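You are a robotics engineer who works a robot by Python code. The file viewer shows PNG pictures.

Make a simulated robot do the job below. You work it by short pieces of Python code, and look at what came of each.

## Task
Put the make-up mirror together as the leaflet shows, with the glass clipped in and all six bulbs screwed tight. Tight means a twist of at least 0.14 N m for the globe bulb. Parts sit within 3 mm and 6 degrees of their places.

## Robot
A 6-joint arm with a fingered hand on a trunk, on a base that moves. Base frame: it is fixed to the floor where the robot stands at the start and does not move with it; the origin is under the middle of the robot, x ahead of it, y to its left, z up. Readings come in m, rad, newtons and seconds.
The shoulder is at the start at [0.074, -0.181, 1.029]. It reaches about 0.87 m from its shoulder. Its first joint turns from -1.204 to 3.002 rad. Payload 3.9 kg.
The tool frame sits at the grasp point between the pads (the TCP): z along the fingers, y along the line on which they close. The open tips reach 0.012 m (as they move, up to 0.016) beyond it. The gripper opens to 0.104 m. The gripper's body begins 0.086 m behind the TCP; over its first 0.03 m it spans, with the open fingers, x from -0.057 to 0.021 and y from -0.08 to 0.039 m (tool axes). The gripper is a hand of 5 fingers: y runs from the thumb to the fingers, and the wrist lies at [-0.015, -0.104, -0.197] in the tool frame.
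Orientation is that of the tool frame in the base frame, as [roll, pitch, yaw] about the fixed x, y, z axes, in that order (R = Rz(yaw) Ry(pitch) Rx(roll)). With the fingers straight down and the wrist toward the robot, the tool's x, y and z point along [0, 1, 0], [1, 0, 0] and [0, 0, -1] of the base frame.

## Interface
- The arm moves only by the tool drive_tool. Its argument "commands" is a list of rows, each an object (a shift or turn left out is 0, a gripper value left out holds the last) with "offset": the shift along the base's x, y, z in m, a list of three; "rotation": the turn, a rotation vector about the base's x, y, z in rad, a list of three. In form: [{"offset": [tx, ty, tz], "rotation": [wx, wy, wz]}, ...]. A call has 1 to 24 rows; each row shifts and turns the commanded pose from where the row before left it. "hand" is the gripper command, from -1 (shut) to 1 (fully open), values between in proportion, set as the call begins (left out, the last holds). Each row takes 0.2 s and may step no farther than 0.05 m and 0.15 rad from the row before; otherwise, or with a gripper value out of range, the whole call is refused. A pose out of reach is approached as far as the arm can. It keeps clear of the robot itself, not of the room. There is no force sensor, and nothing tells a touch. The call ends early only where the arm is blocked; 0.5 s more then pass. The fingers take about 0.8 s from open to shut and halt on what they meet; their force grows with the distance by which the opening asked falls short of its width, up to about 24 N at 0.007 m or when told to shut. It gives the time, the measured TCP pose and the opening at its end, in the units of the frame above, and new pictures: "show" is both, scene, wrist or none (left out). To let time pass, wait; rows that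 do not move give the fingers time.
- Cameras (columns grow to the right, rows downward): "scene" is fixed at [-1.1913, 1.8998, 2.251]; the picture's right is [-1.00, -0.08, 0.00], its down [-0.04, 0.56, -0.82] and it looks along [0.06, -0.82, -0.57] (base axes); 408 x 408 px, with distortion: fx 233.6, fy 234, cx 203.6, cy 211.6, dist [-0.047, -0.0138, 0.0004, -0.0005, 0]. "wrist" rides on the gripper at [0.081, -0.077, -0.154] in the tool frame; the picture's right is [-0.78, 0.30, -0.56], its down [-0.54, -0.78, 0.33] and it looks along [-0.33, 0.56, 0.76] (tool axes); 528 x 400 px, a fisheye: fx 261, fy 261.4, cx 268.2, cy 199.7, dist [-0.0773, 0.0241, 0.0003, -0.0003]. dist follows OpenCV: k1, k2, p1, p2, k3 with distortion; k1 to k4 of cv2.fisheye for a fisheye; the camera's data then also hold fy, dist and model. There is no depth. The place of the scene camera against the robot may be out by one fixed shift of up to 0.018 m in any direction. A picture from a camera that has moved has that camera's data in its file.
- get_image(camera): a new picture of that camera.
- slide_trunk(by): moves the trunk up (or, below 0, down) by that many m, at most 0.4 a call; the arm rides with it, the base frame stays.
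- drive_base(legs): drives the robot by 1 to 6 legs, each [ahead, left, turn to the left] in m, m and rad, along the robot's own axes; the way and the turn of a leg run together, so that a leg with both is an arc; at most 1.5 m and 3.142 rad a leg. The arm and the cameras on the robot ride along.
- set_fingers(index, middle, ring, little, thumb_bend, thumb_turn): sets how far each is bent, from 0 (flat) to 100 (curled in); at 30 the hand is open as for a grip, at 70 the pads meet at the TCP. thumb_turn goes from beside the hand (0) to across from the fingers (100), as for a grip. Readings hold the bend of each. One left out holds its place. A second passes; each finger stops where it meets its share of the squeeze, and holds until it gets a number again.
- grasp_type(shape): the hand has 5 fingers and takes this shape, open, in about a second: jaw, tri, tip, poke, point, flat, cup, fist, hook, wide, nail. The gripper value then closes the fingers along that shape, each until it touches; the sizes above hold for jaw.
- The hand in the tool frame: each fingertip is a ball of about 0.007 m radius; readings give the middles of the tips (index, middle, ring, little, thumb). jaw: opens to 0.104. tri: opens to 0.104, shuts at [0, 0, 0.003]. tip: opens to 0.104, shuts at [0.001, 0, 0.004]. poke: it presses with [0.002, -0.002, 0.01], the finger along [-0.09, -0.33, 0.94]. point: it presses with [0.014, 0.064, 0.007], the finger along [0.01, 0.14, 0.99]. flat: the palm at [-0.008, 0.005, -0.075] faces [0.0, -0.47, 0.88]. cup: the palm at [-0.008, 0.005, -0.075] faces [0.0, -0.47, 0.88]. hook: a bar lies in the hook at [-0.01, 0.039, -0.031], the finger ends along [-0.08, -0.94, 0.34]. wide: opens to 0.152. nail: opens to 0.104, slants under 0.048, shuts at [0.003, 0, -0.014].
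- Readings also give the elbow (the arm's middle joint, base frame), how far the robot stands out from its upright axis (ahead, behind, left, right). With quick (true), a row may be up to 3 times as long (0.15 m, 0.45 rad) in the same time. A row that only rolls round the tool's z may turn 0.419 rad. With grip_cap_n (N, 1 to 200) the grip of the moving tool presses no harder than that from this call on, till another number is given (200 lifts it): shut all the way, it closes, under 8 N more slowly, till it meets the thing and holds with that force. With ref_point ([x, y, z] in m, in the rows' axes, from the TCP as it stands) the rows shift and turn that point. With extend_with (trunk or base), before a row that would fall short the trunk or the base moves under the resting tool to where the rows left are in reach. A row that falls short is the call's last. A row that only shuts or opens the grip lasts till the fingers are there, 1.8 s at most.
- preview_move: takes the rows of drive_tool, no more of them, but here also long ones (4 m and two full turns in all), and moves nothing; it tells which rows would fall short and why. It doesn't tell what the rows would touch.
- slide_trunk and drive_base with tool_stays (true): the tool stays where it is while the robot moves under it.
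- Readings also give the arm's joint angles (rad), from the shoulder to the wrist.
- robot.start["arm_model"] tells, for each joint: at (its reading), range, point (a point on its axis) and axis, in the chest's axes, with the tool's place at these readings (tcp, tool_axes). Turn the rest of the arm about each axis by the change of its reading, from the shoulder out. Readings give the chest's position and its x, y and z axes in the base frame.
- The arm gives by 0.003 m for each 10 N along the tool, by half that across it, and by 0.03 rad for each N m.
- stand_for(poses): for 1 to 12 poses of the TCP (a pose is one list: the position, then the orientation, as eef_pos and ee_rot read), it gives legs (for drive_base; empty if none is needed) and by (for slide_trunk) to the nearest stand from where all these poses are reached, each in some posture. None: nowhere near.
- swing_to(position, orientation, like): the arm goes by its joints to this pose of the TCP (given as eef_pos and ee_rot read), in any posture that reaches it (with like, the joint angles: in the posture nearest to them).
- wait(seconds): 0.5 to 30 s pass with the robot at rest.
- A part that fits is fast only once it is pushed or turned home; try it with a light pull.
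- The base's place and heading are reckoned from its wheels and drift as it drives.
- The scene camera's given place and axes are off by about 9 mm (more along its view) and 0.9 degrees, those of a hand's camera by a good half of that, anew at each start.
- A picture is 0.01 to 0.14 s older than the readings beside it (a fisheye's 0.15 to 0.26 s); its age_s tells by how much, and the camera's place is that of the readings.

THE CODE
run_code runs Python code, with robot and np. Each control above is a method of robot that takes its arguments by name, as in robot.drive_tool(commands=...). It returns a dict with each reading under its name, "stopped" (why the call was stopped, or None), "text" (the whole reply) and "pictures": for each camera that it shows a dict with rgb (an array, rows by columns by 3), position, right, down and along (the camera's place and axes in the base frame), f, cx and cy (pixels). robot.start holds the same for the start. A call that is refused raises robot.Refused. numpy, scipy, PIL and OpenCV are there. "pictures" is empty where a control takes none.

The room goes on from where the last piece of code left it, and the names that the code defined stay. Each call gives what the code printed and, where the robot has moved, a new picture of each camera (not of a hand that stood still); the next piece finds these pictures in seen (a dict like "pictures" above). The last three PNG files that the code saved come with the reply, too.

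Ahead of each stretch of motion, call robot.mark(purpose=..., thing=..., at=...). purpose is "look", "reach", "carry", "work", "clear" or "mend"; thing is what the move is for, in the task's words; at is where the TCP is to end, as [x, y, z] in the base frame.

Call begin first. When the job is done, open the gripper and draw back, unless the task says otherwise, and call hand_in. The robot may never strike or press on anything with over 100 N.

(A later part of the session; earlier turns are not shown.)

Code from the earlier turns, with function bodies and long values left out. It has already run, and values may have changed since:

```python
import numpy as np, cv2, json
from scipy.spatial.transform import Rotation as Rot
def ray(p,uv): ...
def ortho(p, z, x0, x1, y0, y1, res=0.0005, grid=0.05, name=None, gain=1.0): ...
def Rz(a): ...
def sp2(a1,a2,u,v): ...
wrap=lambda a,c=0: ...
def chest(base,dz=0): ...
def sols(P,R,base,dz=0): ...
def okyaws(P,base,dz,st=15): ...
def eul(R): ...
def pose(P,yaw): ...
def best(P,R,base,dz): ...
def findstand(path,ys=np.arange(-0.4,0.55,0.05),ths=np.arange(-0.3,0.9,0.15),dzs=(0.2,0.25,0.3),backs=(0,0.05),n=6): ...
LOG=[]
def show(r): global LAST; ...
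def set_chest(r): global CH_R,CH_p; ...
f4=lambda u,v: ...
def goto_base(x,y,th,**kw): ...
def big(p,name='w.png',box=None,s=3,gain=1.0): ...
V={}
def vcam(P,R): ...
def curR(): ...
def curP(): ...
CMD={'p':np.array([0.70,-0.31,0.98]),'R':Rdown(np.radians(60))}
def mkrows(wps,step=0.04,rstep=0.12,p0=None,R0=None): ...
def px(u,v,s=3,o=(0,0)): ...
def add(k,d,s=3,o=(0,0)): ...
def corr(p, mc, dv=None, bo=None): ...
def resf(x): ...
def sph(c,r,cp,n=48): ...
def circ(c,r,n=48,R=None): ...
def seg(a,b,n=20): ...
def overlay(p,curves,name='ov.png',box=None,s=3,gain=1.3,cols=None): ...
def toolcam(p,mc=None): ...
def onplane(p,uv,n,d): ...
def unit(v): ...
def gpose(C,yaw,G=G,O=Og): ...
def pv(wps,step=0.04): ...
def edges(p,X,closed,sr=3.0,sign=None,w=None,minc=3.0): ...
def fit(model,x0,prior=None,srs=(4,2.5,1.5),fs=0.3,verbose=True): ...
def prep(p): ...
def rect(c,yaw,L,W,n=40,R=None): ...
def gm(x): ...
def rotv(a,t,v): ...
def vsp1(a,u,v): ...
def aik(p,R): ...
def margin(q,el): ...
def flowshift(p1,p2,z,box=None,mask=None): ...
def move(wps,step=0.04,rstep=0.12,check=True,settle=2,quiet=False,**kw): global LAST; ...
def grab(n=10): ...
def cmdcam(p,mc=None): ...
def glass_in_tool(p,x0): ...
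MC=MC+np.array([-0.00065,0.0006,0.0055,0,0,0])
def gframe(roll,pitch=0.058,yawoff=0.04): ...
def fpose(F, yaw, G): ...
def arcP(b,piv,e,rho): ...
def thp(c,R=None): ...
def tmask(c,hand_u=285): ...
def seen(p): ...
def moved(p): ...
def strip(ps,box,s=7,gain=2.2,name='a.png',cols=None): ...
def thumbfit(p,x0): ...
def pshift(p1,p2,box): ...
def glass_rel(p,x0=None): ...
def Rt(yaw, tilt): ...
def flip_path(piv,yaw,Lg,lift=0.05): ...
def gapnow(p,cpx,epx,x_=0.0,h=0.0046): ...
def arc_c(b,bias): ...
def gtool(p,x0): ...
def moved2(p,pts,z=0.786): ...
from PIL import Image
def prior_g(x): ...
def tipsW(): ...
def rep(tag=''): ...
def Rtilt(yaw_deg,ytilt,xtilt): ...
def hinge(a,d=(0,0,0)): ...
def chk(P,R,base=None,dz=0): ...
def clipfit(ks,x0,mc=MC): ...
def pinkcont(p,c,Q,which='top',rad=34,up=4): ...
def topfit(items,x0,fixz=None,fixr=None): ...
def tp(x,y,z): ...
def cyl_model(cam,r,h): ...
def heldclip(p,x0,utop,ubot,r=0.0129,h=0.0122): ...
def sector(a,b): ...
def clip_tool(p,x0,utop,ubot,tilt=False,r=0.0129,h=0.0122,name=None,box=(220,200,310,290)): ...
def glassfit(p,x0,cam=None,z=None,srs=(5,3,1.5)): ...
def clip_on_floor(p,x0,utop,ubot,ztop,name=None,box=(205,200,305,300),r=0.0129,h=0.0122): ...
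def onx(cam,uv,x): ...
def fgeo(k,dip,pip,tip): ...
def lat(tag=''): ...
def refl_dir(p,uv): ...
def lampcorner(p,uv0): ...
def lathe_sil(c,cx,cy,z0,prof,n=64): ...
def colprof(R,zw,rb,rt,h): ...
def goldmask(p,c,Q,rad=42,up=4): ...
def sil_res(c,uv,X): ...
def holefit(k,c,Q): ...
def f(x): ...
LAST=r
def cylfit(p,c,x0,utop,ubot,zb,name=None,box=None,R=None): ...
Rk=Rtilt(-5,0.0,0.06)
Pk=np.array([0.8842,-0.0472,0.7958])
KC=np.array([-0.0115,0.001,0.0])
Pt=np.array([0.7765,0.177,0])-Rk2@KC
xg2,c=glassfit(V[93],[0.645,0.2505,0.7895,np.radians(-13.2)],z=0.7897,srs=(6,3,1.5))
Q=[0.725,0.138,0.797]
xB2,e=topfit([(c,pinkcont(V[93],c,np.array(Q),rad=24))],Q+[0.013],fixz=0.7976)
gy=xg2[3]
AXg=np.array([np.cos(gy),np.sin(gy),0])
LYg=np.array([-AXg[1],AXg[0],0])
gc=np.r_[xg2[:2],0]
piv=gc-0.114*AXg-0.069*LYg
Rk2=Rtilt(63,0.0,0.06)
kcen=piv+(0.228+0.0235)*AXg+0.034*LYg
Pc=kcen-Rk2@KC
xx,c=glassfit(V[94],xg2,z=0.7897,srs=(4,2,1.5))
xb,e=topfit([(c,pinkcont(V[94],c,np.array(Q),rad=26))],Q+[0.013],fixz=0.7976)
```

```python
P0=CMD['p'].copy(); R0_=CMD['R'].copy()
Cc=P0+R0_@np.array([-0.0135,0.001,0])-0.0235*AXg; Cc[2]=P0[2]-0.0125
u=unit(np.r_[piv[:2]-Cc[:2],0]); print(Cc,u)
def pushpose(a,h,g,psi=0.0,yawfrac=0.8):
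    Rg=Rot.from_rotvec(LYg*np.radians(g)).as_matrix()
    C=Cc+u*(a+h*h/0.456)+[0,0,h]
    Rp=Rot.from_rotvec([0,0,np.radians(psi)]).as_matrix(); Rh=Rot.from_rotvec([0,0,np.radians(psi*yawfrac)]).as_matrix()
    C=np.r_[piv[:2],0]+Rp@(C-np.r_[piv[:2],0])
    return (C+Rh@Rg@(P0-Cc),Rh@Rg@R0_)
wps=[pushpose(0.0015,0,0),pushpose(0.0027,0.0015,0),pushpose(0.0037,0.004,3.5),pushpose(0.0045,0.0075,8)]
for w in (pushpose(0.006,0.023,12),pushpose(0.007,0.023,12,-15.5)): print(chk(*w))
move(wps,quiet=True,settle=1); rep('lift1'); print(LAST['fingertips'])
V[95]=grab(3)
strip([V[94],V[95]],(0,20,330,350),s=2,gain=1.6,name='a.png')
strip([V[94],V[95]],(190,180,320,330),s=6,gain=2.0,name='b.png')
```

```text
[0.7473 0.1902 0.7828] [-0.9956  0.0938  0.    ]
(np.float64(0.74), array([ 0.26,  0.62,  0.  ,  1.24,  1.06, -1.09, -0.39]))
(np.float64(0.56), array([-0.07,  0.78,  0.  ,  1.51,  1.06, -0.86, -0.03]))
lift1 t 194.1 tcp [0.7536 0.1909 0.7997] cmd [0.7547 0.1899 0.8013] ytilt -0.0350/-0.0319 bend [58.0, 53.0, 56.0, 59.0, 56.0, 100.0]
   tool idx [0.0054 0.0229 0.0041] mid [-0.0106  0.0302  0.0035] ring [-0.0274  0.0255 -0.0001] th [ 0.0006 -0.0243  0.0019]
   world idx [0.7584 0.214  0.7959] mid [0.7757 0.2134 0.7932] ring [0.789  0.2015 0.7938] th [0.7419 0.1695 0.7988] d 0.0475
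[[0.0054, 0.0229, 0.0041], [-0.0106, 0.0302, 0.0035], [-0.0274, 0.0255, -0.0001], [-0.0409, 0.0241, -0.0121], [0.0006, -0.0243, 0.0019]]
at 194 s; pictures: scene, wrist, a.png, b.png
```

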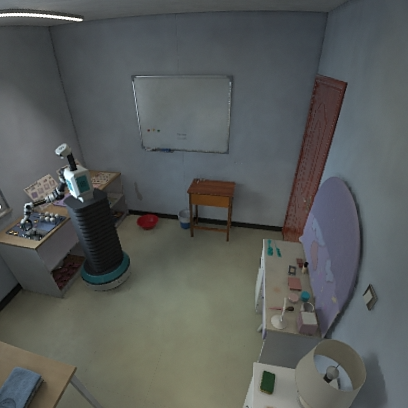

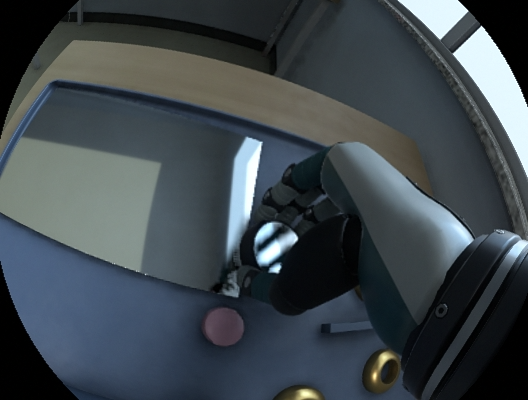

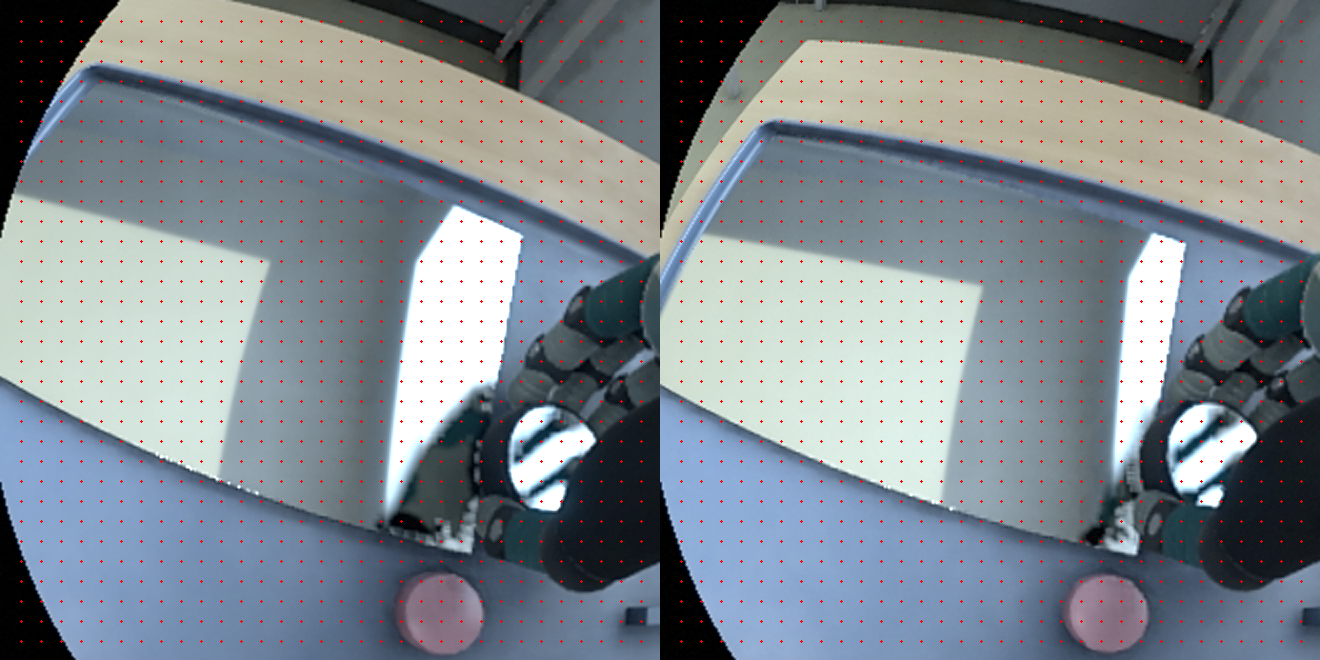

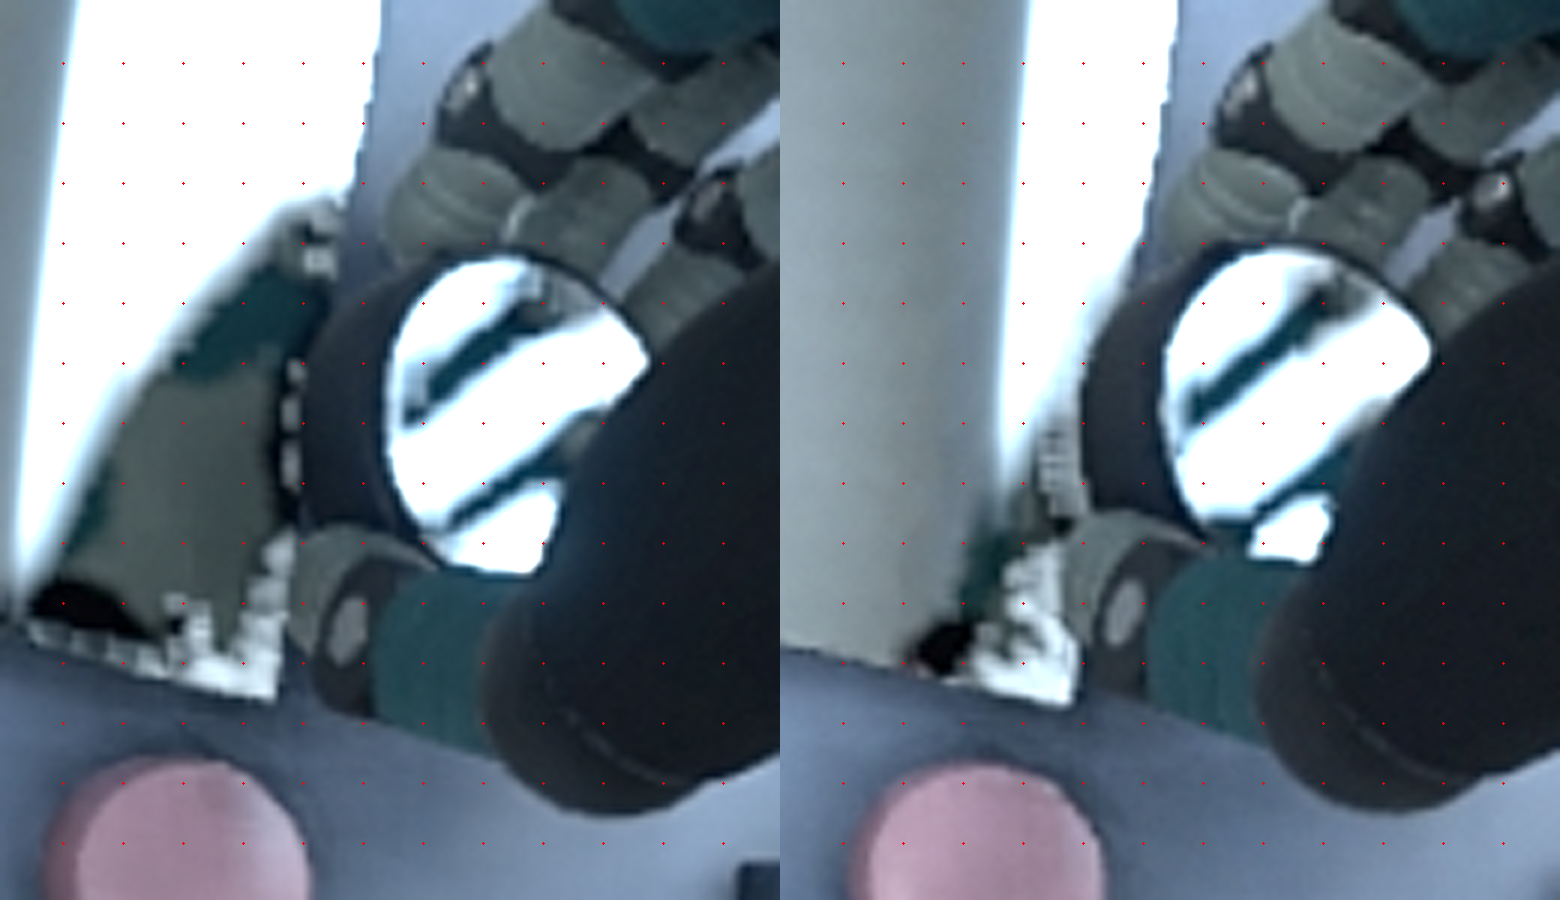

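```python
ZG=0.7893
def mray(p,uv):
    c=corr(p,MC); d=np.atleast_2d(ray(c,uv))[0]; o=c['position']; X=o+d*(ZG-o[2])/d[2]; return X,d
obs={94:(134.5,151),93:(131,150),85:(153,150.5),87:(145,149),88:(141,152),79:(157,147),76:(145,145),57:(173,157),63:(126,154),58:(175,156)}
A_=np.zeros((3,3)); b_=np.zeros(3); L_={}
for k,uv in obs.items():
    q=lampcorner(V[k],uv); X,d=mray(V[k],q); r_=d*[1,1,-1]; M=np.eye(3)-np.outer(r_,r_); L_[k]=(q,X,r_)
    A_+=M; b_+=M@X
# lamp is on the ceiling: fix its height, average xy
for k,(q,X,r_) in L_.items(): print(k,q.round(1),(X+r_*(2.65-X[2])/r_[2]).round(3))
LAMP=np.median([X+r_*(2.65-X[2])/r_[2] for q,X,r_ in L_.values()],axis=0)
def gnormal(p,uv):
    q=lampcorner(p,uv); X,d=mray(p,q); n=unit(unit(LAMP-X)-d); return n
for k,uv in ((94,(134.5,151)),(95,(161,163))):
    n=gnormal(V[k],uv); print(k,'far-edge lift mm %.1f  left-edge lift mm %.1f'%(-n@AXg*228,-n@LYg*138))
```

```text
94 [134.5 150.5] [0.649 1.418 2.65 ]
93 [131.2 151.1] [0.634 1.44  2.65 ]
85 [152.9 150.5] [0.657 1.425 2.65 ]
87 [145.9 147.8] [0.659 1.418 2.65 ]
88 [140.5 154.1] [0.657 1.42  2.65 ]
79 [156.5 146.7] [0.65  1.429 2.65 ]
76 [145.  145.5] [0.647 1.43  2.65 ]
57 [172.6 156.5] [0.644 1.425 2.65 ]
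63 [126. 154.] [0.318 1.499 2.65 ]
58 [173.4 158.5] [0.642 1.424 2.65 ]
94 far-edge lift mm 0.1  left-edge lift mm -0.2
95 far-edge lift mm 0.0  left-edge lift mm 0.1
at 194 s; pictures: none, as the robot has not moved
```

```python
def deskshift(p1,p2):
    c1,c2=corr(p1,MC),corr(p2,MC)
    ims=[]
    for c in (c1,c2):
        ortho(c,0.7865,0.46,0.86,0.04,0.46,res=0.0005,grid=0.02,name='o.png',gain=1.5); ims.append(np.array(Image.open('o.png')))
    Image.fromarray(np.hstack(ims)).save('o.png')
deskshift(V[93],V[95])
for k in (93,94,95):
    c=corr(V[k],MC); Q=[0.724,0.138,0.797]
    xb,e=topfit([(c,pinkcont(V[k],c,np.array(Q),rad=26))],Q+[0.013],fixz=0.797)
    xx,_=glassfit(V[k],xg2,cam=c,z=0.7893,srs=(4,2,1.5))
    print(k,'B',xb[:2],'glass',xx[:2],np.degrees(xx[3]),'rel along',(xx[:2]-xb[:2])@AXg[:2])
```

```text
fit n 101 med px 0.152 inl 0.7
93 B [0.7261 0.1386] glass [0.6463 0.2521] -13.675334629019325 rel along -0.10452295186691933
fit n 106 med px 0.245 inl 0.87
94 B [0.7266 0.1364] glass [0.6469 0.2509] -14.024931880520752 rel along -0.10456590961209988
fit n 125 med px 0.25 inl 0.78
95 B [0.7245 0.1368] glass [0.6442 0.2513] -13.814644735921242 rel along -0.10518133945642659
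at 194 s; pictures: o.png
```

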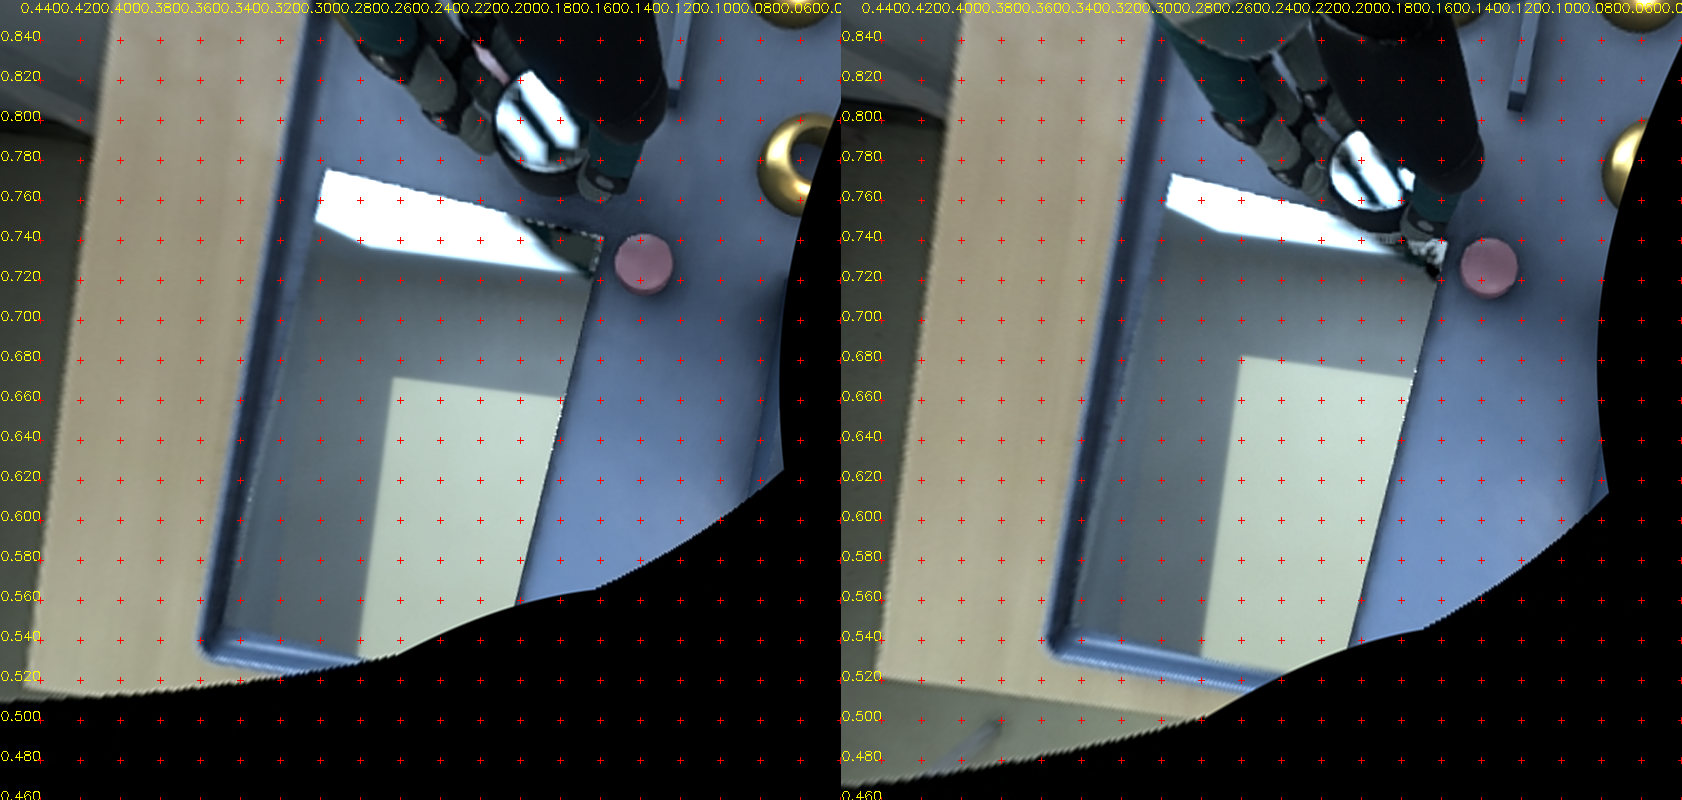

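```python
Rk3=Rtilt(63,0.0,0.11)
Pd=np.array([0.782,0.170,0])-Rk3@np.array([-0.0135,0.001,0]); Pd[2]=0.7975
robot.mark(purpose='mend',thing='knob',at=Pd.tolist())
move([(Pd+[0,0,0.006],Rk3,0.012),(Pd,Rk3)],quiet=True,settle=1)
move([(Pd,Rk3)],quiet=True,settle=3,hand=0.05); rep('released')
Rb=Rtilt(76,-0.02,0.0)
robot.mark(purpose='reach',thing='glass',at=[0.65,0.245,0.785])
move([(Pd+[0,0,0.03],Rk3,0.015),(np.array([0.70,0.23,0.84]),Rb)],step=0.035,quiet=True,settle=0,hand=0.3)
r=robot.grasp_type(shape='tip'); LAST=r
r=robot.set_fingers(index=13,thumb_bend=6,thumb_turn=100); LAST=r
move([(np.array([0.650,0.240,0.812]),Rb)],step=0.03,quiet=True,settle=2); rep('above'); print(LAST['fingertips'])
V[96]=grab(8)
xg2,c=glassfit(V[96],xg2,z=0.7897,srs=(5,3,1.5)); print(xg2,np.degrees(xg2[3]))
ortho(c,0.788,0.48,0.86,0.08,0.40,res=0.0004,grid=0.02,name='o.png',gain=1.6)
```

```text
released t 197.1 tcp [0.7703 0.175  0.7975] cmd [0.7696 0.1752 0.7975] ytilt 0.0026/0.0000 bend [49.0, 43.0, 50.0, 49.0, 49.0, 100.0]
   tool idx [0.0057 0.0342 0.0041] mid [-0.0115  0.042   0.0042] ring [-0.028   0.0338  0.    ] th [ 0.001  -0.036   0.0031]
   world idx [0.7803 0.2083 0.7941] mid [0.799  0.2076 0.7922] ring [0.8104 0.1927 0.7947] th [0.7529 0.1435 0.7944] d 0.0704
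above t 202.8 tcp [0.6504 0.2426 0.8124] cmd [0.65  0.24  0.812] ytilt -0.0216/-0.0200 bend [12.0, 93.0, 95.0, 95.0, 11.0, 95.0]
   tool idx [ 0.0095  0.0824 -0.0115] mid [-0.0094 -0.0036 -0.0463] ring [-0.0249 -0.0067 -0.0552] th [ 0.0023 -0.0744 -0.0047]
   world idx [0.6612 0.3251 0.8221] mid [0.6589 0.2378 0.8588] ring [0.6732 0.2312 0.8677] th [0.6302 0.1711 0.8187] d 0.1571
[[0.0095, 0.0824, -0.0115], [-0.0094, -0.0036, -0.0463], [-0.0249, -0.0067, -0.0552], [-0.036, -0.0091, -0.0595], [0.0023, -0.0744, -0.0047]]
fit n 124 med px 0.215 inl 0.73
[ 0.6427  0.25    1.8584 -0.2388] -13.684555202175247
at 203 s; pictures: scene, wrist, o.png
```

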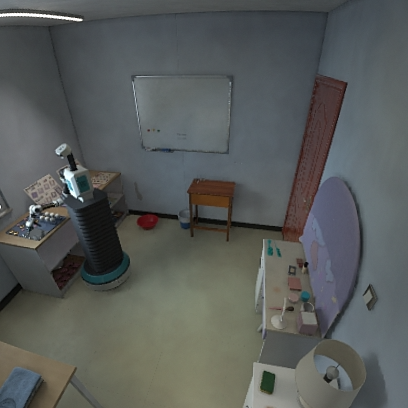

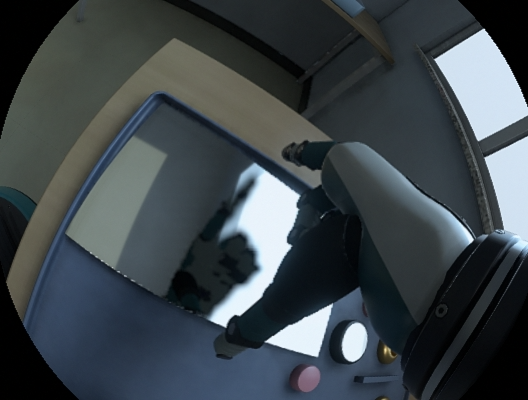

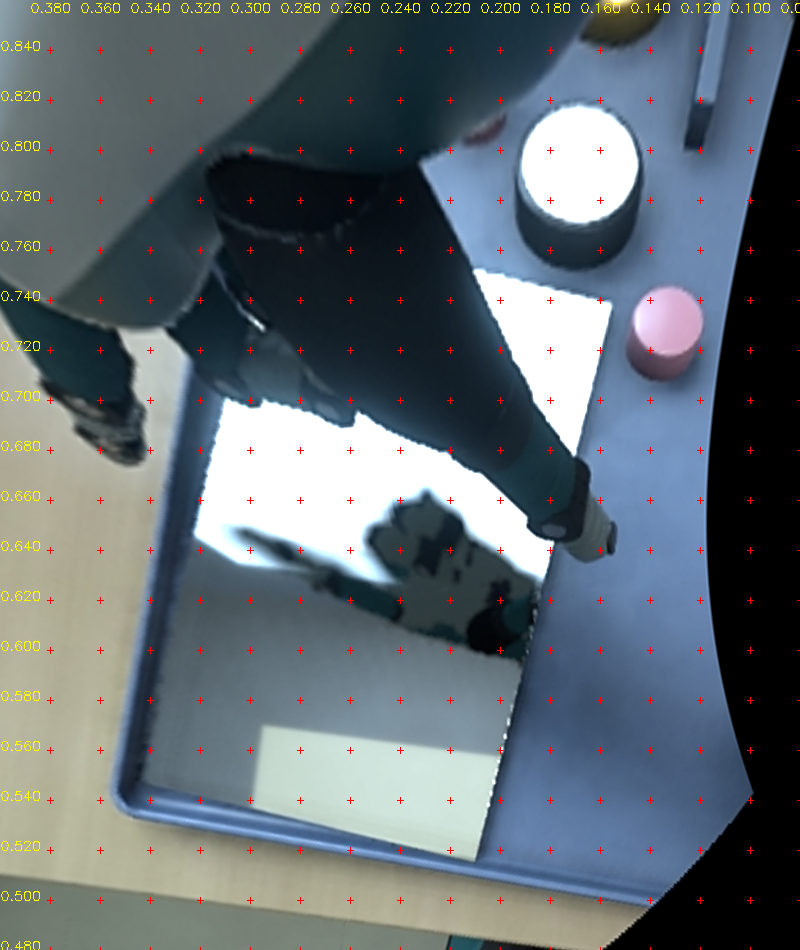

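```python
import inspect, time
pw=robot.get_image(camera='wrist'); ps=robot.get_image(camera='scene')
print(pw.keys())
pw=pw['pictures']['wrist'] if 'pictures' in pw else pw
ps=ps['pictures']['scene'] if 'pictures' in ps else ps
big(pw,'w.png',s=2.5,gain=1.3); big(ps,'s.png',box=(60,120,260,320),s=5,gain=1.2)
print(robot.start['text'][:3000])
```

```text
dict_keys(['stopped', 'text', 'taken', 'pictures'])
time: 0.0
eef_pos: [0.3499, -0.3691, 1.0967]
ee_rot: [-3.14, 0.001, 1.573]
finger_gap: 0.1035
shape: jaw
bend: [30.0, 30.0, 30.0, 30.0, 30.0, 97.0]
fingertips: [[0.0064, 0.0581, 0.0028], [-0.0102, 0.0592, 0.0041], [-0.0284, 0.0591, -0.0003], [-0.0436, 0.0573, -0.0194], [0.0003, -0.0585, 0.0021]]
joint angles: [1.196, 1.77, 0.0, 2.285, 1.915, -1.672, 0.696]
elbow: [0.0395, -0.5058, 1.0937]
trunk travel left (down, up): [-0.149, 0.308]
robot x, y, heading: [-0.0003, 0.0005, -0.001]
stands out: [0.426, 0.284, 0.284, 0.585]
chest position: [0.0367, -0.0047, 1.0381]
chest axes: [[0.9692, 0.0009, -0.2462], [0.0, 1.0, 0.0037], [0.2462, -0.0036, 0.9692]]
at 203 s; pictures: w.png, s.png
```

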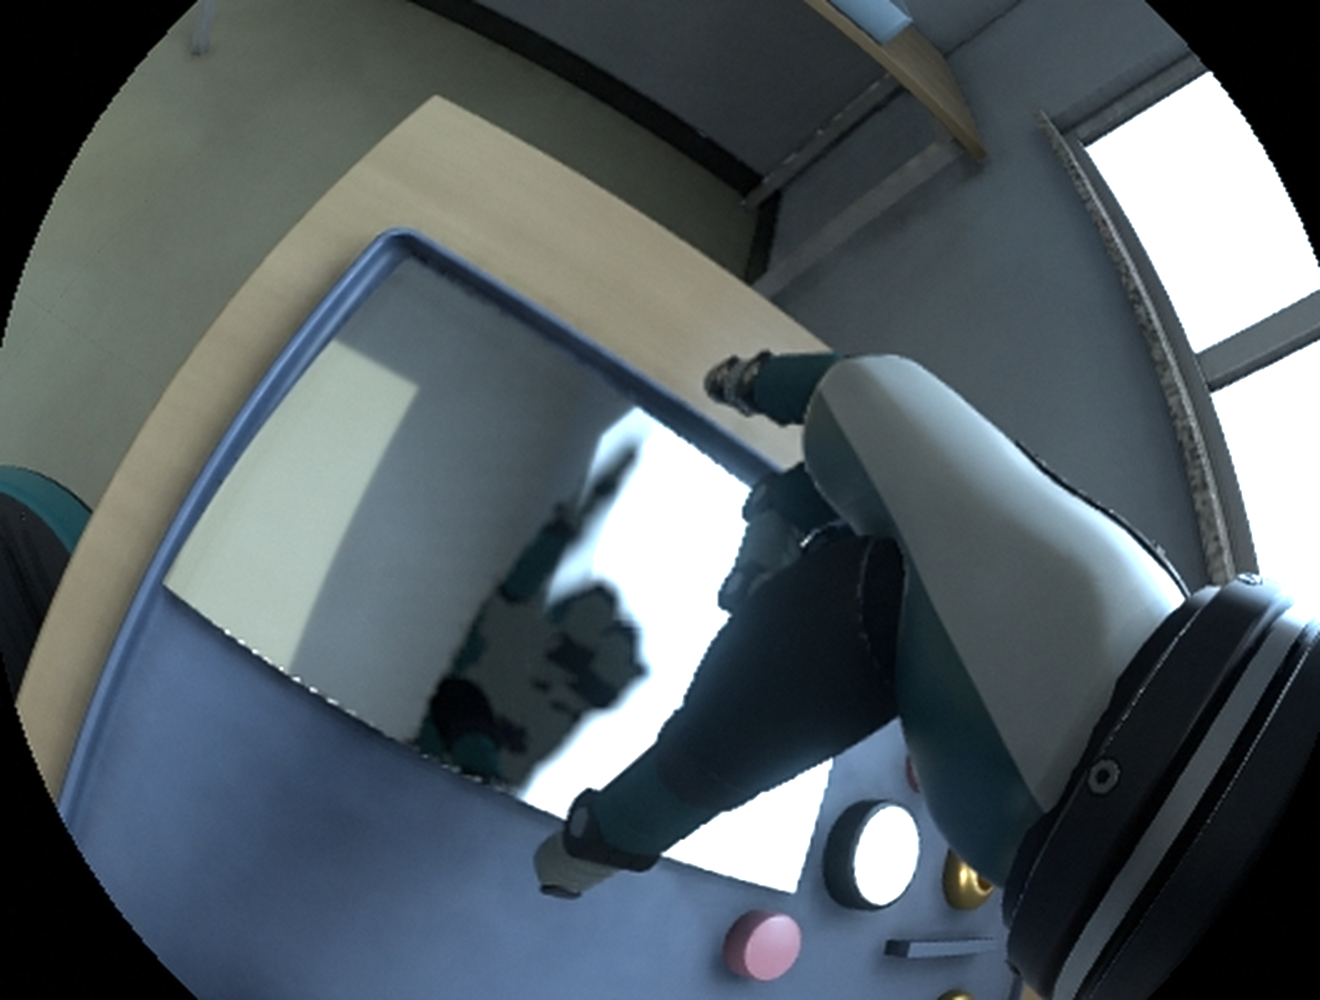

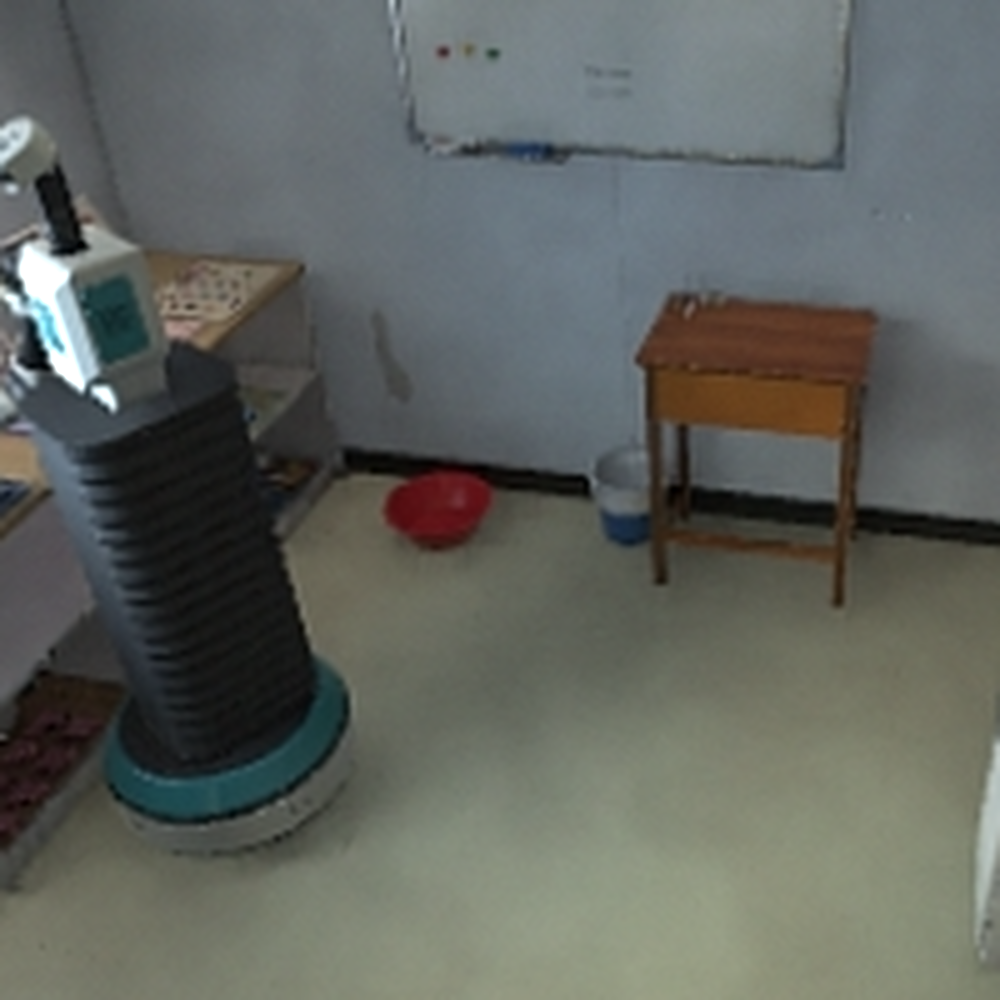

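```python
print(V[96].keys())
for i in range(35,len(V)):
    p=V[i]
    if 'cp' in p:
        R=p['cR']; print(i,np.round(p['cp'],4),'yaw %.0f'%np.degrees(np.arctan2(R[1,1],R[0,1])),'yt %.3f xt %.3f'%(R[2,1],R[2,0]), {k:(np.round(p[k],4).tolist() if not isinstance(p[k],str) else p[k]) for k in p if k in ('tips','time','gap','bend','shape')})
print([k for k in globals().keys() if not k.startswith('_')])
```

```text
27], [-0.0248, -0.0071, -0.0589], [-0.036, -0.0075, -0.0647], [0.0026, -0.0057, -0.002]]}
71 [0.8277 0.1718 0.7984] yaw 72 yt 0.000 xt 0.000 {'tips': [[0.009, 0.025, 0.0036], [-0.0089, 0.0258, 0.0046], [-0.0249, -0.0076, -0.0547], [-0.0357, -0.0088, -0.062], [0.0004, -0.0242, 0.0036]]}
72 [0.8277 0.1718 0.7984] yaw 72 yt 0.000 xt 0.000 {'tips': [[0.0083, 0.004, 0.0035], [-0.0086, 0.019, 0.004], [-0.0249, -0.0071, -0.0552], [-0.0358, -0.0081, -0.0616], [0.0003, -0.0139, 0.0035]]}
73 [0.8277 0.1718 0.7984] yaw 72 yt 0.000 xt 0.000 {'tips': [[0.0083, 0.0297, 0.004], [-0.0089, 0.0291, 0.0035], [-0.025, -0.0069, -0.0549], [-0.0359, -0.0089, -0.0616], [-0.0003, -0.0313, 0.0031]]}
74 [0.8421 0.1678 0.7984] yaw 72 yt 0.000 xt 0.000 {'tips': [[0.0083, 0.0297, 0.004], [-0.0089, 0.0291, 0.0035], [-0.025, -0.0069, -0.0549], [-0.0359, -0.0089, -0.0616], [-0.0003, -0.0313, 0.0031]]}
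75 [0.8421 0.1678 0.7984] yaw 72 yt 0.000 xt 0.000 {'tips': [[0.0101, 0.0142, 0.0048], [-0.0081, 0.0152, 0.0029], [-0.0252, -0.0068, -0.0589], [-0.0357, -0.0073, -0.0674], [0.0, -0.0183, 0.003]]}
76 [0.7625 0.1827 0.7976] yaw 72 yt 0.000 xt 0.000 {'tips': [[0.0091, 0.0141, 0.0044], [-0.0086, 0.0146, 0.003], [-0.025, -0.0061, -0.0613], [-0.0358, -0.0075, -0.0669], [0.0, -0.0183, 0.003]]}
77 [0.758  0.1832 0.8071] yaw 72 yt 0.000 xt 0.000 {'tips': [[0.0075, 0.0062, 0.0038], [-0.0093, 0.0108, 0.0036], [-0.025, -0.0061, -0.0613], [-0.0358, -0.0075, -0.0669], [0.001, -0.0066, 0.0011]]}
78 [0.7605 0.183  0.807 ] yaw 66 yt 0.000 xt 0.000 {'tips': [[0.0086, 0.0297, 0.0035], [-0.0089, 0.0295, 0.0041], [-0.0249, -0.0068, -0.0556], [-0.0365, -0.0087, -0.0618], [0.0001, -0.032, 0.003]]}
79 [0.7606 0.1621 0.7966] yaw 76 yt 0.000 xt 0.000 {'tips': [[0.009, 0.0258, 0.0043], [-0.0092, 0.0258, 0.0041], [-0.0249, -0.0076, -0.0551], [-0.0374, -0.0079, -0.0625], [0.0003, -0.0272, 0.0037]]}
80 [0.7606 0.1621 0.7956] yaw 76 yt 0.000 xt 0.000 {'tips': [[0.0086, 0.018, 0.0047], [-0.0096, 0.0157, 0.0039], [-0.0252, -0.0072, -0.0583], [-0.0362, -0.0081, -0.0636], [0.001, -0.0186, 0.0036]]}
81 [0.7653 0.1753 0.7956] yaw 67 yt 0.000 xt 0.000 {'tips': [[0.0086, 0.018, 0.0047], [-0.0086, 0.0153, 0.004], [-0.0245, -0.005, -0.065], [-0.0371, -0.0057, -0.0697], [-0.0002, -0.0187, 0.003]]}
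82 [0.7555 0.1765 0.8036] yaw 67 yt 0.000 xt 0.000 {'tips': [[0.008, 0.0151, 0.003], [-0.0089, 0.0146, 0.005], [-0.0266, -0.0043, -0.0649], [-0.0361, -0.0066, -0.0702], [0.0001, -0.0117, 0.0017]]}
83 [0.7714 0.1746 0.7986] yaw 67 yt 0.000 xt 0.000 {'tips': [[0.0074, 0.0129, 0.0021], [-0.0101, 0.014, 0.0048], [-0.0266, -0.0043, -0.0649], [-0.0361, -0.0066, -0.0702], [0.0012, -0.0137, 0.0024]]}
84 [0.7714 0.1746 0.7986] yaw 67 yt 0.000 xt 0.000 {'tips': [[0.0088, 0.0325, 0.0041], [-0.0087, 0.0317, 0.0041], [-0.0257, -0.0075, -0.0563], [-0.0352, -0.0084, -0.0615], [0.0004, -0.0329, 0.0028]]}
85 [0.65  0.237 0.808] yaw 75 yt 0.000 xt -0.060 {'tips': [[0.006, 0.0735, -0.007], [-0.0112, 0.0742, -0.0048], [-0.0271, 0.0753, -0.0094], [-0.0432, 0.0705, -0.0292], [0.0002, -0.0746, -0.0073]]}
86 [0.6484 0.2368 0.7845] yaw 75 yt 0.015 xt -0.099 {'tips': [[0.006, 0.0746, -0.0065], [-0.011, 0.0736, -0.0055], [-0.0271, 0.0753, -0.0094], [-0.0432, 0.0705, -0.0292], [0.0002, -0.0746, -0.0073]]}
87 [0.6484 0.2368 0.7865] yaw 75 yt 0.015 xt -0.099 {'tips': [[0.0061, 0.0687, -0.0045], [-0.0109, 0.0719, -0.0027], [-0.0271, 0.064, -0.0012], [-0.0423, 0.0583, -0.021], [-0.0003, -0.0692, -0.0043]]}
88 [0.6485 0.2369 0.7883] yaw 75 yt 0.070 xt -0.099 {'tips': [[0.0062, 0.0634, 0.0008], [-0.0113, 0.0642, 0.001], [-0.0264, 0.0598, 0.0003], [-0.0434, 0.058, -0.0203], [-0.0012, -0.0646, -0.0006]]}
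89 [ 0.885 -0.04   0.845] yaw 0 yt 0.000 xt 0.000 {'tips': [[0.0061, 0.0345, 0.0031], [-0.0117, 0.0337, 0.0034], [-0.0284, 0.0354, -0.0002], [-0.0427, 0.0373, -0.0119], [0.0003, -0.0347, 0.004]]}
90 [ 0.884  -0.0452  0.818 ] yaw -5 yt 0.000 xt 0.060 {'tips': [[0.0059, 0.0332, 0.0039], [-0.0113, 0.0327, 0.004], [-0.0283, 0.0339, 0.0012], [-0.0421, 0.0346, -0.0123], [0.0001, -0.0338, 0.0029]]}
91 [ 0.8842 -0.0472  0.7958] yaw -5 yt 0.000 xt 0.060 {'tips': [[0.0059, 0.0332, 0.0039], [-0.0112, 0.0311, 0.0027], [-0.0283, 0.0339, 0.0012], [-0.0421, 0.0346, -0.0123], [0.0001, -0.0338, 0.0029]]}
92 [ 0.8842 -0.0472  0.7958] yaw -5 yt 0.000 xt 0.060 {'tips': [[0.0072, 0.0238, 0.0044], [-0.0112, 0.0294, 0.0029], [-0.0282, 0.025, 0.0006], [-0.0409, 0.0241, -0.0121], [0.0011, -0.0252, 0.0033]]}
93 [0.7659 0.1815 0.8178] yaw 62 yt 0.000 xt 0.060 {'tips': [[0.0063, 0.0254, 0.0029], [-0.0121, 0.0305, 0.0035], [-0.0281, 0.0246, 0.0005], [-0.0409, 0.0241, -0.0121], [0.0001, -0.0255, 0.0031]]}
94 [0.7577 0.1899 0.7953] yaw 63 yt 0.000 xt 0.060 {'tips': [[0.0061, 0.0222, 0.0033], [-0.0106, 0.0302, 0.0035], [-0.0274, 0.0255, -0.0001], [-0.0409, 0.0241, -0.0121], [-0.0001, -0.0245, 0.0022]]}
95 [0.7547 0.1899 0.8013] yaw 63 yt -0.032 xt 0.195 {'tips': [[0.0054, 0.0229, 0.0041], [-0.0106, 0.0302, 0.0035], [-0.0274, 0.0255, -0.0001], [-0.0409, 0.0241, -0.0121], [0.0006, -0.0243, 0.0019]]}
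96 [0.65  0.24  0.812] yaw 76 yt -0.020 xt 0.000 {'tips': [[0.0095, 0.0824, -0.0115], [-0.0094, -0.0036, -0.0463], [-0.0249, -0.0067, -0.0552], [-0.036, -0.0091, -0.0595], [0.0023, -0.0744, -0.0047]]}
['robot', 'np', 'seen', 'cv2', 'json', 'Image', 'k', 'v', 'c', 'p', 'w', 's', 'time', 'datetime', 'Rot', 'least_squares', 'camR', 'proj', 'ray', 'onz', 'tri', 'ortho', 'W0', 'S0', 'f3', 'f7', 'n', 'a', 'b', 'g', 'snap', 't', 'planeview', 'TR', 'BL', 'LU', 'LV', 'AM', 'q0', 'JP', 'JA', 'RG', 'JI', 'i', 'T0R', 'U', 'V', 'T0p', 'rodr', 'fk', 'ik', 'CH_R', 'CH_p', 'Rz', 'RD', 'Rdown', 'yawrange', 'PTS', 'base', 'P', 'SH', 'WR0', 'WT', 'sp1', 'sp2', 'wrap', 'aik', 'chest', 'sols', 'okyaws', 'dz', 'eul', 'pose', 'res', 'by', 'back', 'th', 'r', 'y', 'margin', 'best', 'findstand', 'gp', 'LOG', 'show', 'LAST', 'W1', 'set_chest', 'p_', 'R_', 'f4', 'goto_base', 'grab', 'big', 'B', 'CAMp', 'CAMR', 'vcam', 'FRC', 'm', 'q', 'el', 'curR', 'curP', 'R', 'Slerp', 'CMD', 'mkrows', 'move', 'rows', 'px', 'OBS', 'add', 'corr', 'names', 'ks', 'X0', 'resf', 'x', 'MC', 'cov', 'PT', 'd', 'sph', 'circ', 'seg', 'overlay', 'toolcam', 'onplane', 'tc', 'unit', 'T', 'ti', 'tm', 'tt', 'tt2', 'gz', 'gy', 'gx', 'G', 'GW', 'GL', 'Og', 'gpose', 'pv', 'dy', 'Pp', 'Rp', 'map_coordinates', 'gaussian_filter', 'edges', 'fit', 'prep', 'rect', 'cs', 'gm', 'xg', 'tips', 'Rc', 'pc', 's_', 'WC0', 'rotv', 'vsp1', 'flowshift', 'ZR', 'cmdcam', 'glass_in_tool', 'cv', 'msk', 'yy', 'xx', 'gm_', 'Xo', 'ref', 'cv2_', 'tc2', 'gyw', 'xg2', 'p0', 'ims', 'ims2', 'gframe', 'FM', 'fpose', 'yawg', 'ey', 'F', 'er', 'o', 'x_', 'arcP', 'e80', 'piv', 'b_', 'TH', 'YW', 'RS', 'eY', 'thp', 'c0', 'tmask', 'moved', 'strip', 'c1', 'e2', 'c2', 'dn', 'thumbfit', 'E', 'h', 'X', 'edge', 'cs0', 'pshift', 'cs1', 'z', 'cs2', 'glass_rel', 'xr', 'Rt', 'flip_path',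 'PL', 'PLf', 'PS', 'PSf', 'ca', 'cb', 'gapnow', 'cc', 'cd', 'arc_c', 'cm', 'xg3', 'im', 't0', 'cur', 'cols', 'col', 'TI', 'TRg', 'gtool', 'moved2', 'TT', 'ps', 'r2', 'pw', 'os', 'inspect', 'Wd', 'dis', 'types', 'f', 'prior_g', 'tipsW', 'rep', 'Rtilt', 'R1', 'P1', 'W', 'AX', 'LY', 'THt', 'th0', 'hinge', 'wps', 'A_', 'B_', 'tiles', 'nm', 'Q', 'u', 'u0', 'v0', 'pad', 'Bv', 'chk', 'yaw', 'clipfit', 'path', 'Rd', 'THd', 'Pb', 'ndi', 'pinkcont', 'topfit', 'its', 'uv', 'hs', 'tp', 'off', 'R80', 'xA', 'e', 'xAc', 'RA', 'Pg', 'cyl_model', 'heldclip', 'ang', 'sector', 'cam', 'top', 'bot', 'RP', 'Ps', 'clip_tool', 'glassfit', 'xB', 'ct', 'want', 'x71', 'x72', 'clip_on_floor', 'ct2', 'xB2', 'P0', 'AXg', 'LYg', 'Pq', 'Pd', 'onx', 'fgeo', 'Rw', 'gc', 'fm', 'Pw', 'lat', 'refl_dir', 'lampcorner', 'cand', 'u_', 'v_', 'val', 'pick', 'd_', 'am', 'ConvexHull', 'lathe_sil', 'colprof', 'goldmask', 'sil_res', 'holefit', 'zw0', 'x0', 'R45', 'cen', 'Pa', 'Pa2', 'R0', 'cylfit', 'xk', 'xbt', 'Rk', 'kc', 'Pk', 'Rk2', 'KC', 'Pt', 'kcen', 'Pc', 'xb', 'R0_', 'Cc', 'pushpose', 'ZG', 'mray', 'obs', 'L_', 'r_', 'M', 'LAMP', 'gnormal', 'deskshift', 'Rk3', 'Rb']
at 203 s; pictures: none, as the robot has not moved
```

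```python
for i in range(10,66):
    p=V[i]
    if 'cp' in p:
        R=p['cR']; T=np.array(p['tips'])*1000 if 'tips' in p else None
        print(i,np.round(p['cp'],4),'yaw %.0f'%np.degrees(np.arctan2(R[1,1],R[0,1])),'yt %.2f xt %.2f'%(R[2,1],R[2,0]), '' if T is None else 'i %s m %s r %s t %s'%tuple(T[k].round(0).astype(int).tolist() for k in (0,1,2,4)))
print(len(LOG))
```

```text
11 [0.6776 0.2215 0.7892] yaw 71 yt -0.06 xt -0.12 i [6, 82, -15] m [-11, 83, -13] r [-27, 84, -18] t [1, -75, -6]
12 [0.6776 0.2215 0.7872] yaw 71 yt -0.06 xt -0.12 i [6, 82, -15] m [-11, 83, -13] r [-27, 84, -18] t [1, -75, -6]
13 [0.6776 0.2215 0.7852] yaw 71 yt -0.06 xt -0.12 i [6, 82, -15] m [-11, 83, -13] r [-27, 84, -18] t [1, -75, -6]
14 [0.6785 0.2244 0.7832] yaw 71 yt -0.06 xt -0.12 i [6, 82, -15] m [-11, 83, -13] r [-27, 84, -18] t [1, -75, -6]
15 [0.6785 0.2244 0.7812] yaw 71 yt -0.06 xt -0.12 i [6, 82, -15] m [-11, 83, -13] r [-27, 84, -18] t [1, -75, -6]
16 [0.6785 0.2244 0.7797] yaw 71 yt -0.06 xt -0.12 i [6, 81, -15] m [-11, 83, -14] r [-27, 84, -18] t [1, -75, -6]
17 [0.6785 0.2244 0.7797] yaw 71 yt -0.06 xt -0.12 i [5, 82, -15] m [-11, 83, -14] r [-27, 84, -18] t [-2, -65, -2]
18 [0.6785 0.2244 0.7937] yaw 71 yt -0.06 xt -0.12 i [5, 82, -14] m [-13, 82, -13] r [-27, 84, -18] t [-1, -42, 5]
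19 [0.6729 0.2062 0.7917] yaw 71 yt -0.06 xt -0.12 i [5, 82, -14] m [-13, 82, -13] r [-27, 84, -18] t [2, -28, 6]
20 [0.6729 0.2062 0.8137] yaw 71 yt -0.06 xt -0.12 i [5, 82, -14] m [-13, 82, -13] r [-27, 84, -18] t [2, -71, -3]
21 [0.6718 0.1925 0.785 ] yaw 74 yt -0.10 xt -0.06 i [5, 82, -14] m [-12, 85, -14] r [-27, 84, -18] t [2, -74, -5]
22 [0.674  0.1788 0.815 ] yaw 77 yt 0.00 xt 0.00 i [3, 17, -12] m [-9, -4, -47] r [-24, -7, -55] t [3, -18, -15]
23 [0.6767 0.1784 0.7852] yaw 79 yt 0.04 xt 0.00 i [12, 90, -20] m [-10, 73, -8] r [-24, -7, -55] t [3, -18, -15]
24 [0.6767 0.1784 0.7792] yaw 79 yt 0.04 xt 0.00 i [12, 100, -27] m [-10, 96, -11] r [-24, -7, -55] t [3, -18, -15]
25 [0.6767 0.1784 0.7792] yaw 79 yt 0.04 xt 0.00 i [12, 96, -25] m [-11, 107, -20] r [-24, -7, -55] t [3, -18, -15]
26 [0.6767 0.1784 0.7767] yaw 79 yt 0.04 xt 0.00 i [12, 96, -25] m [-11, 107, -20] r [-24, -7, -55] t [3, -18, -15]
27 [0.68   0.1951 0.7757] yaw 79 yt 0.04 xt 0.00 i [12, 96, -25] m [-11, 107, -20] r [-24, -7, -55] t [2, -20, -15]
28 [0.6806 0.1991 0.7757] yaw 79 yt 0.04 xt 0.00 i [12, 96, -25] m [-11, 107, -20] r [-24, -7, -55] t [2, -22, -15]
29 [0.6806 0.1991 0.7857] yaw 79 yt 0.04 xt 0.00 i [12, 96, -25] m [-11, 107, -20] r [-24, -7, -55] t [2, -18, -15]
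30 [0.6789 0.1964 0.7901] yaw 81 yt 0.24 xt 0.00 i [3, 21, -13] m [-9, -5, -47] r [-24, -7, -55] t [2, -22, -16]
31 [0.6785 0.1927 0.7865] yaw 81 yt 0.24 xt 0.00 i [3, 21, -13] m [-9, -5, -47] r [-24, -7, -55] t [2, -22, -16]
32 [0.6785 0.1927 0.784 ] yaw 81 yt 0.24 xt 0.00 i [3, 21, -13] m [-9, -5, -47] r [-24, -7, -55] t [2, -22, -16]
33 [0.6785 0.1927 0.7815] yaw 81 yt 0.24 xt 0.00 i [3, 21, -13] m [-9, -5, -47] r [-24, -7, -55] t [2, -22, -16]
34 [0.6806 0.2055 0.7805] yaw 81 yt 0.24 xt 0.00 i [3, 21, -13] m [-9, -5, -47] r [-24, -7, -55] t [2, -22, -16]
35 [0.6806 0.2055 0.7895] yaw 81 yt 0.24 xt 0.00 i [3, 21, -13] m [-9, -5, -47] r [-24, -7, -55] t [2, -22, -16]
36 [0.6787 0.2038 0.8153] yaw 81 yt 0.17 xt 0.00 i [0, 37, 4] m [-9, -5, -47] r [-24, -7, -55] t [0, -38, 3]
37 [0.6809 0.2188 0.8091] yaw 81 yt 0.13 xt 0.00 i [0, 50, 4] m [-9, -5, -47] r [-24, -7, -55] t [0, -52, 3]
38 [0.6823 0.2263 0.8006] yaw 81 yt 0.13 xt 0.00 i [0, 50, 4] m [-9, -5, -47] r [-24, -7, -55] t [0, -52, 3]
39 [0.6833 0.2327 0.8012] yaw 81 yt 0.13 xt 0.00 i [0, 50, 4] m [-9, -5, -47] r [-24, -7, -55] t [0, -52, 3]
40 [0.6835 0.2337 0.7902] yaw 81 yt 0.13 xt 0.00 i [0, 50, 4] m [-9, -5, -47] r [-24, -7, -55] t [1, -51, 3]
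41 [0.6859 0.2484 0.8456] yaw 81 yt 0.13 xt 0.00 i [0, 50, 4] m [-9, -5, -47] r [-24, -7, -55] t [0, -51, 5]
42 [0.695  0.2692 0.8079] yaw 81 yt 0.13 xt 0.00 i [0, 50, 4] m [-9, -5, -47] r [-24, -7, -55] t [0, -51, 5]
43 [0.695  0.2692 0.7954] yaw 81 yt 0.13 xt 0.00 i [0, 50, 4] m [-9, -5, -47] r [-24, -7, -55] t [1, -52, 2]
44 [0.693  0.2574 0.7954] yaw 81 yt 0.13 xt 0.00 i [0, 50, 4] m [-9, -5, -47] r [-24, -7, -55] t [-2, -53, 3]
45 [0.6996 0.2899 0.8029] yaw 81 yt 0.13 xt 0.00 i [0, 50, 4] m [-9, -5, -47] r [-24, -7, -55] t [1, -74, -4]
46 [0.6996 0.2899 0.7909] yaw 81 yt 0.13 xt 0.00 i [0, 50, 4] m [-9, -5, -47] r [-24, -7, -55] t [1, -74, -5]
47 [0.6976 0.2781 0.7909] yaw 81 yt 0.13 xt 0.00 i [0, 50, 4] m [-9, -5, -47] r [-24, -7, -55] t [1, -69, -3]
48 [0.6931 0.2505 0.8299] yaw 81 yt 0.13 xt 0.00 i [0, 50, 4] m [-9, -5, -47] r [-24, -7, -55] t [-2, -66, -1]
49 [0.692 0.228 0.822] yaw 80 yt -0.05 xt 0.00 i [8, 82, -9] m [-9, -5, -47] r [-29, 67, -5] t [1, -76, -6]
50 [0.692 0.228 0.822] yaw 80 yt -0.05 xt 0.00 i [9, 78, -7] m [-9, -5, -47] r [-30, 80, -9] t [2, -78, -8]
51 [0.6935 0.2316 0.7891] yaw 79 yt -0.04 xt 0.03 i [9, 78, -7] m [-9, -5, -47] r [-30, 80, -9] t [2, -78, -8]
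52 [0.6935 0.2316 0.7821] yaw 79 yt -0.04 xt 0.03 i [8, 77, -6] m [-9, -5, -47] r [-30, 79, -8] t [2, -78, -8]
53 [0.6935 0.2316 0.7771] yaw 79 yt -0.04 xt 0.03 i [8, 85, -12] m [-9, -5, -47] r [-31, 81, -9] t [0, -75, -6]
54 [0.6935 0.2318 0.7827] yaw 79 yt -0.02 xt 0.03 i [10, 77, -5] m [-9, -5, -47] r [-30, 81, -9] t [2, -73, -6]
55 [0.6935 0.2318 0.7827] yaw 79 yt -0.02 xt 0.03 i [7, 76, -5] m [-9, -5, -47] r [-29, 75, -6] t [1, -74, -4]
56 [0.6935 0.2318 0.7982] yaw 79 yt -0.02 xt 0.03 i [6, 62, 1] m [-9, -5, -47] r [-30, 66, -2] t [0, -58, 2]
57 [0.6935 0.2318 0.7982] yaw 79 yt -0.02 xt 0.03 i [6, 62, 1] m [-9, -5, -47] r [-30, 66, -2] t [0, -58, 2]
58 [0.694  0.229  0.7872] yaw 79 yt -0.01 xt 0.03 i [8, 76, -7] m [-9, -5, -47] r [-30, 80, -10] t [2, -77, -6]
59 [0.6944 0.2312 0.7822] yaw 79 yt -0.01 xt 0.03 i [8, 78, -8] m [-9, -5, -47] r [-30, 80, -10] t [2, -78, -7]
60 [0.6944 0.2312 0.7822] yaw 79 yt -0.01 xt 0.03 i [7, 70, -2] m [-9, -5, -47] r [-30, 72, -4] t [1, -77, -6]
61 [0.6944 0.2315 0.7886] yaw 79 yt 0.10 xt 0.03 i [7, 62, 1] m [-9, -5, -47] r [-29, 67, -1] t [1, -76, -6]
62 [0.6944 0.2315 0.7886] yaw 79 yt 0.10 xt 0.03 i [7, 62, 1] m [-9, -5, -47] r [-29, 67, -1] t [1, -76, -6]
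63 [0.7002 0.1809 0.8232] yaw 78 yt 0.10 xt 0.00 i [7, 66, -1] m [-9, -5, -47] r [-29, 70, -4] t [4, -77, -6]
64 [0.5663 0.2128 0.8134] yaw 79 yt 0.10 xt 0.00 i [7, 66, -1] m [-9, -5, -47] r [-29, 70, -4] t [-8, -71, -5]
65 [0.548 0.2   0.845] yaw 79 yt 0.00 xt 0.00 i [9, 58, 2] m [-10, 54, 4] r [-25, -8, -51] t [-1, -60, 1]
0
at 203 s; pictures: none, as the robot has not moved
```

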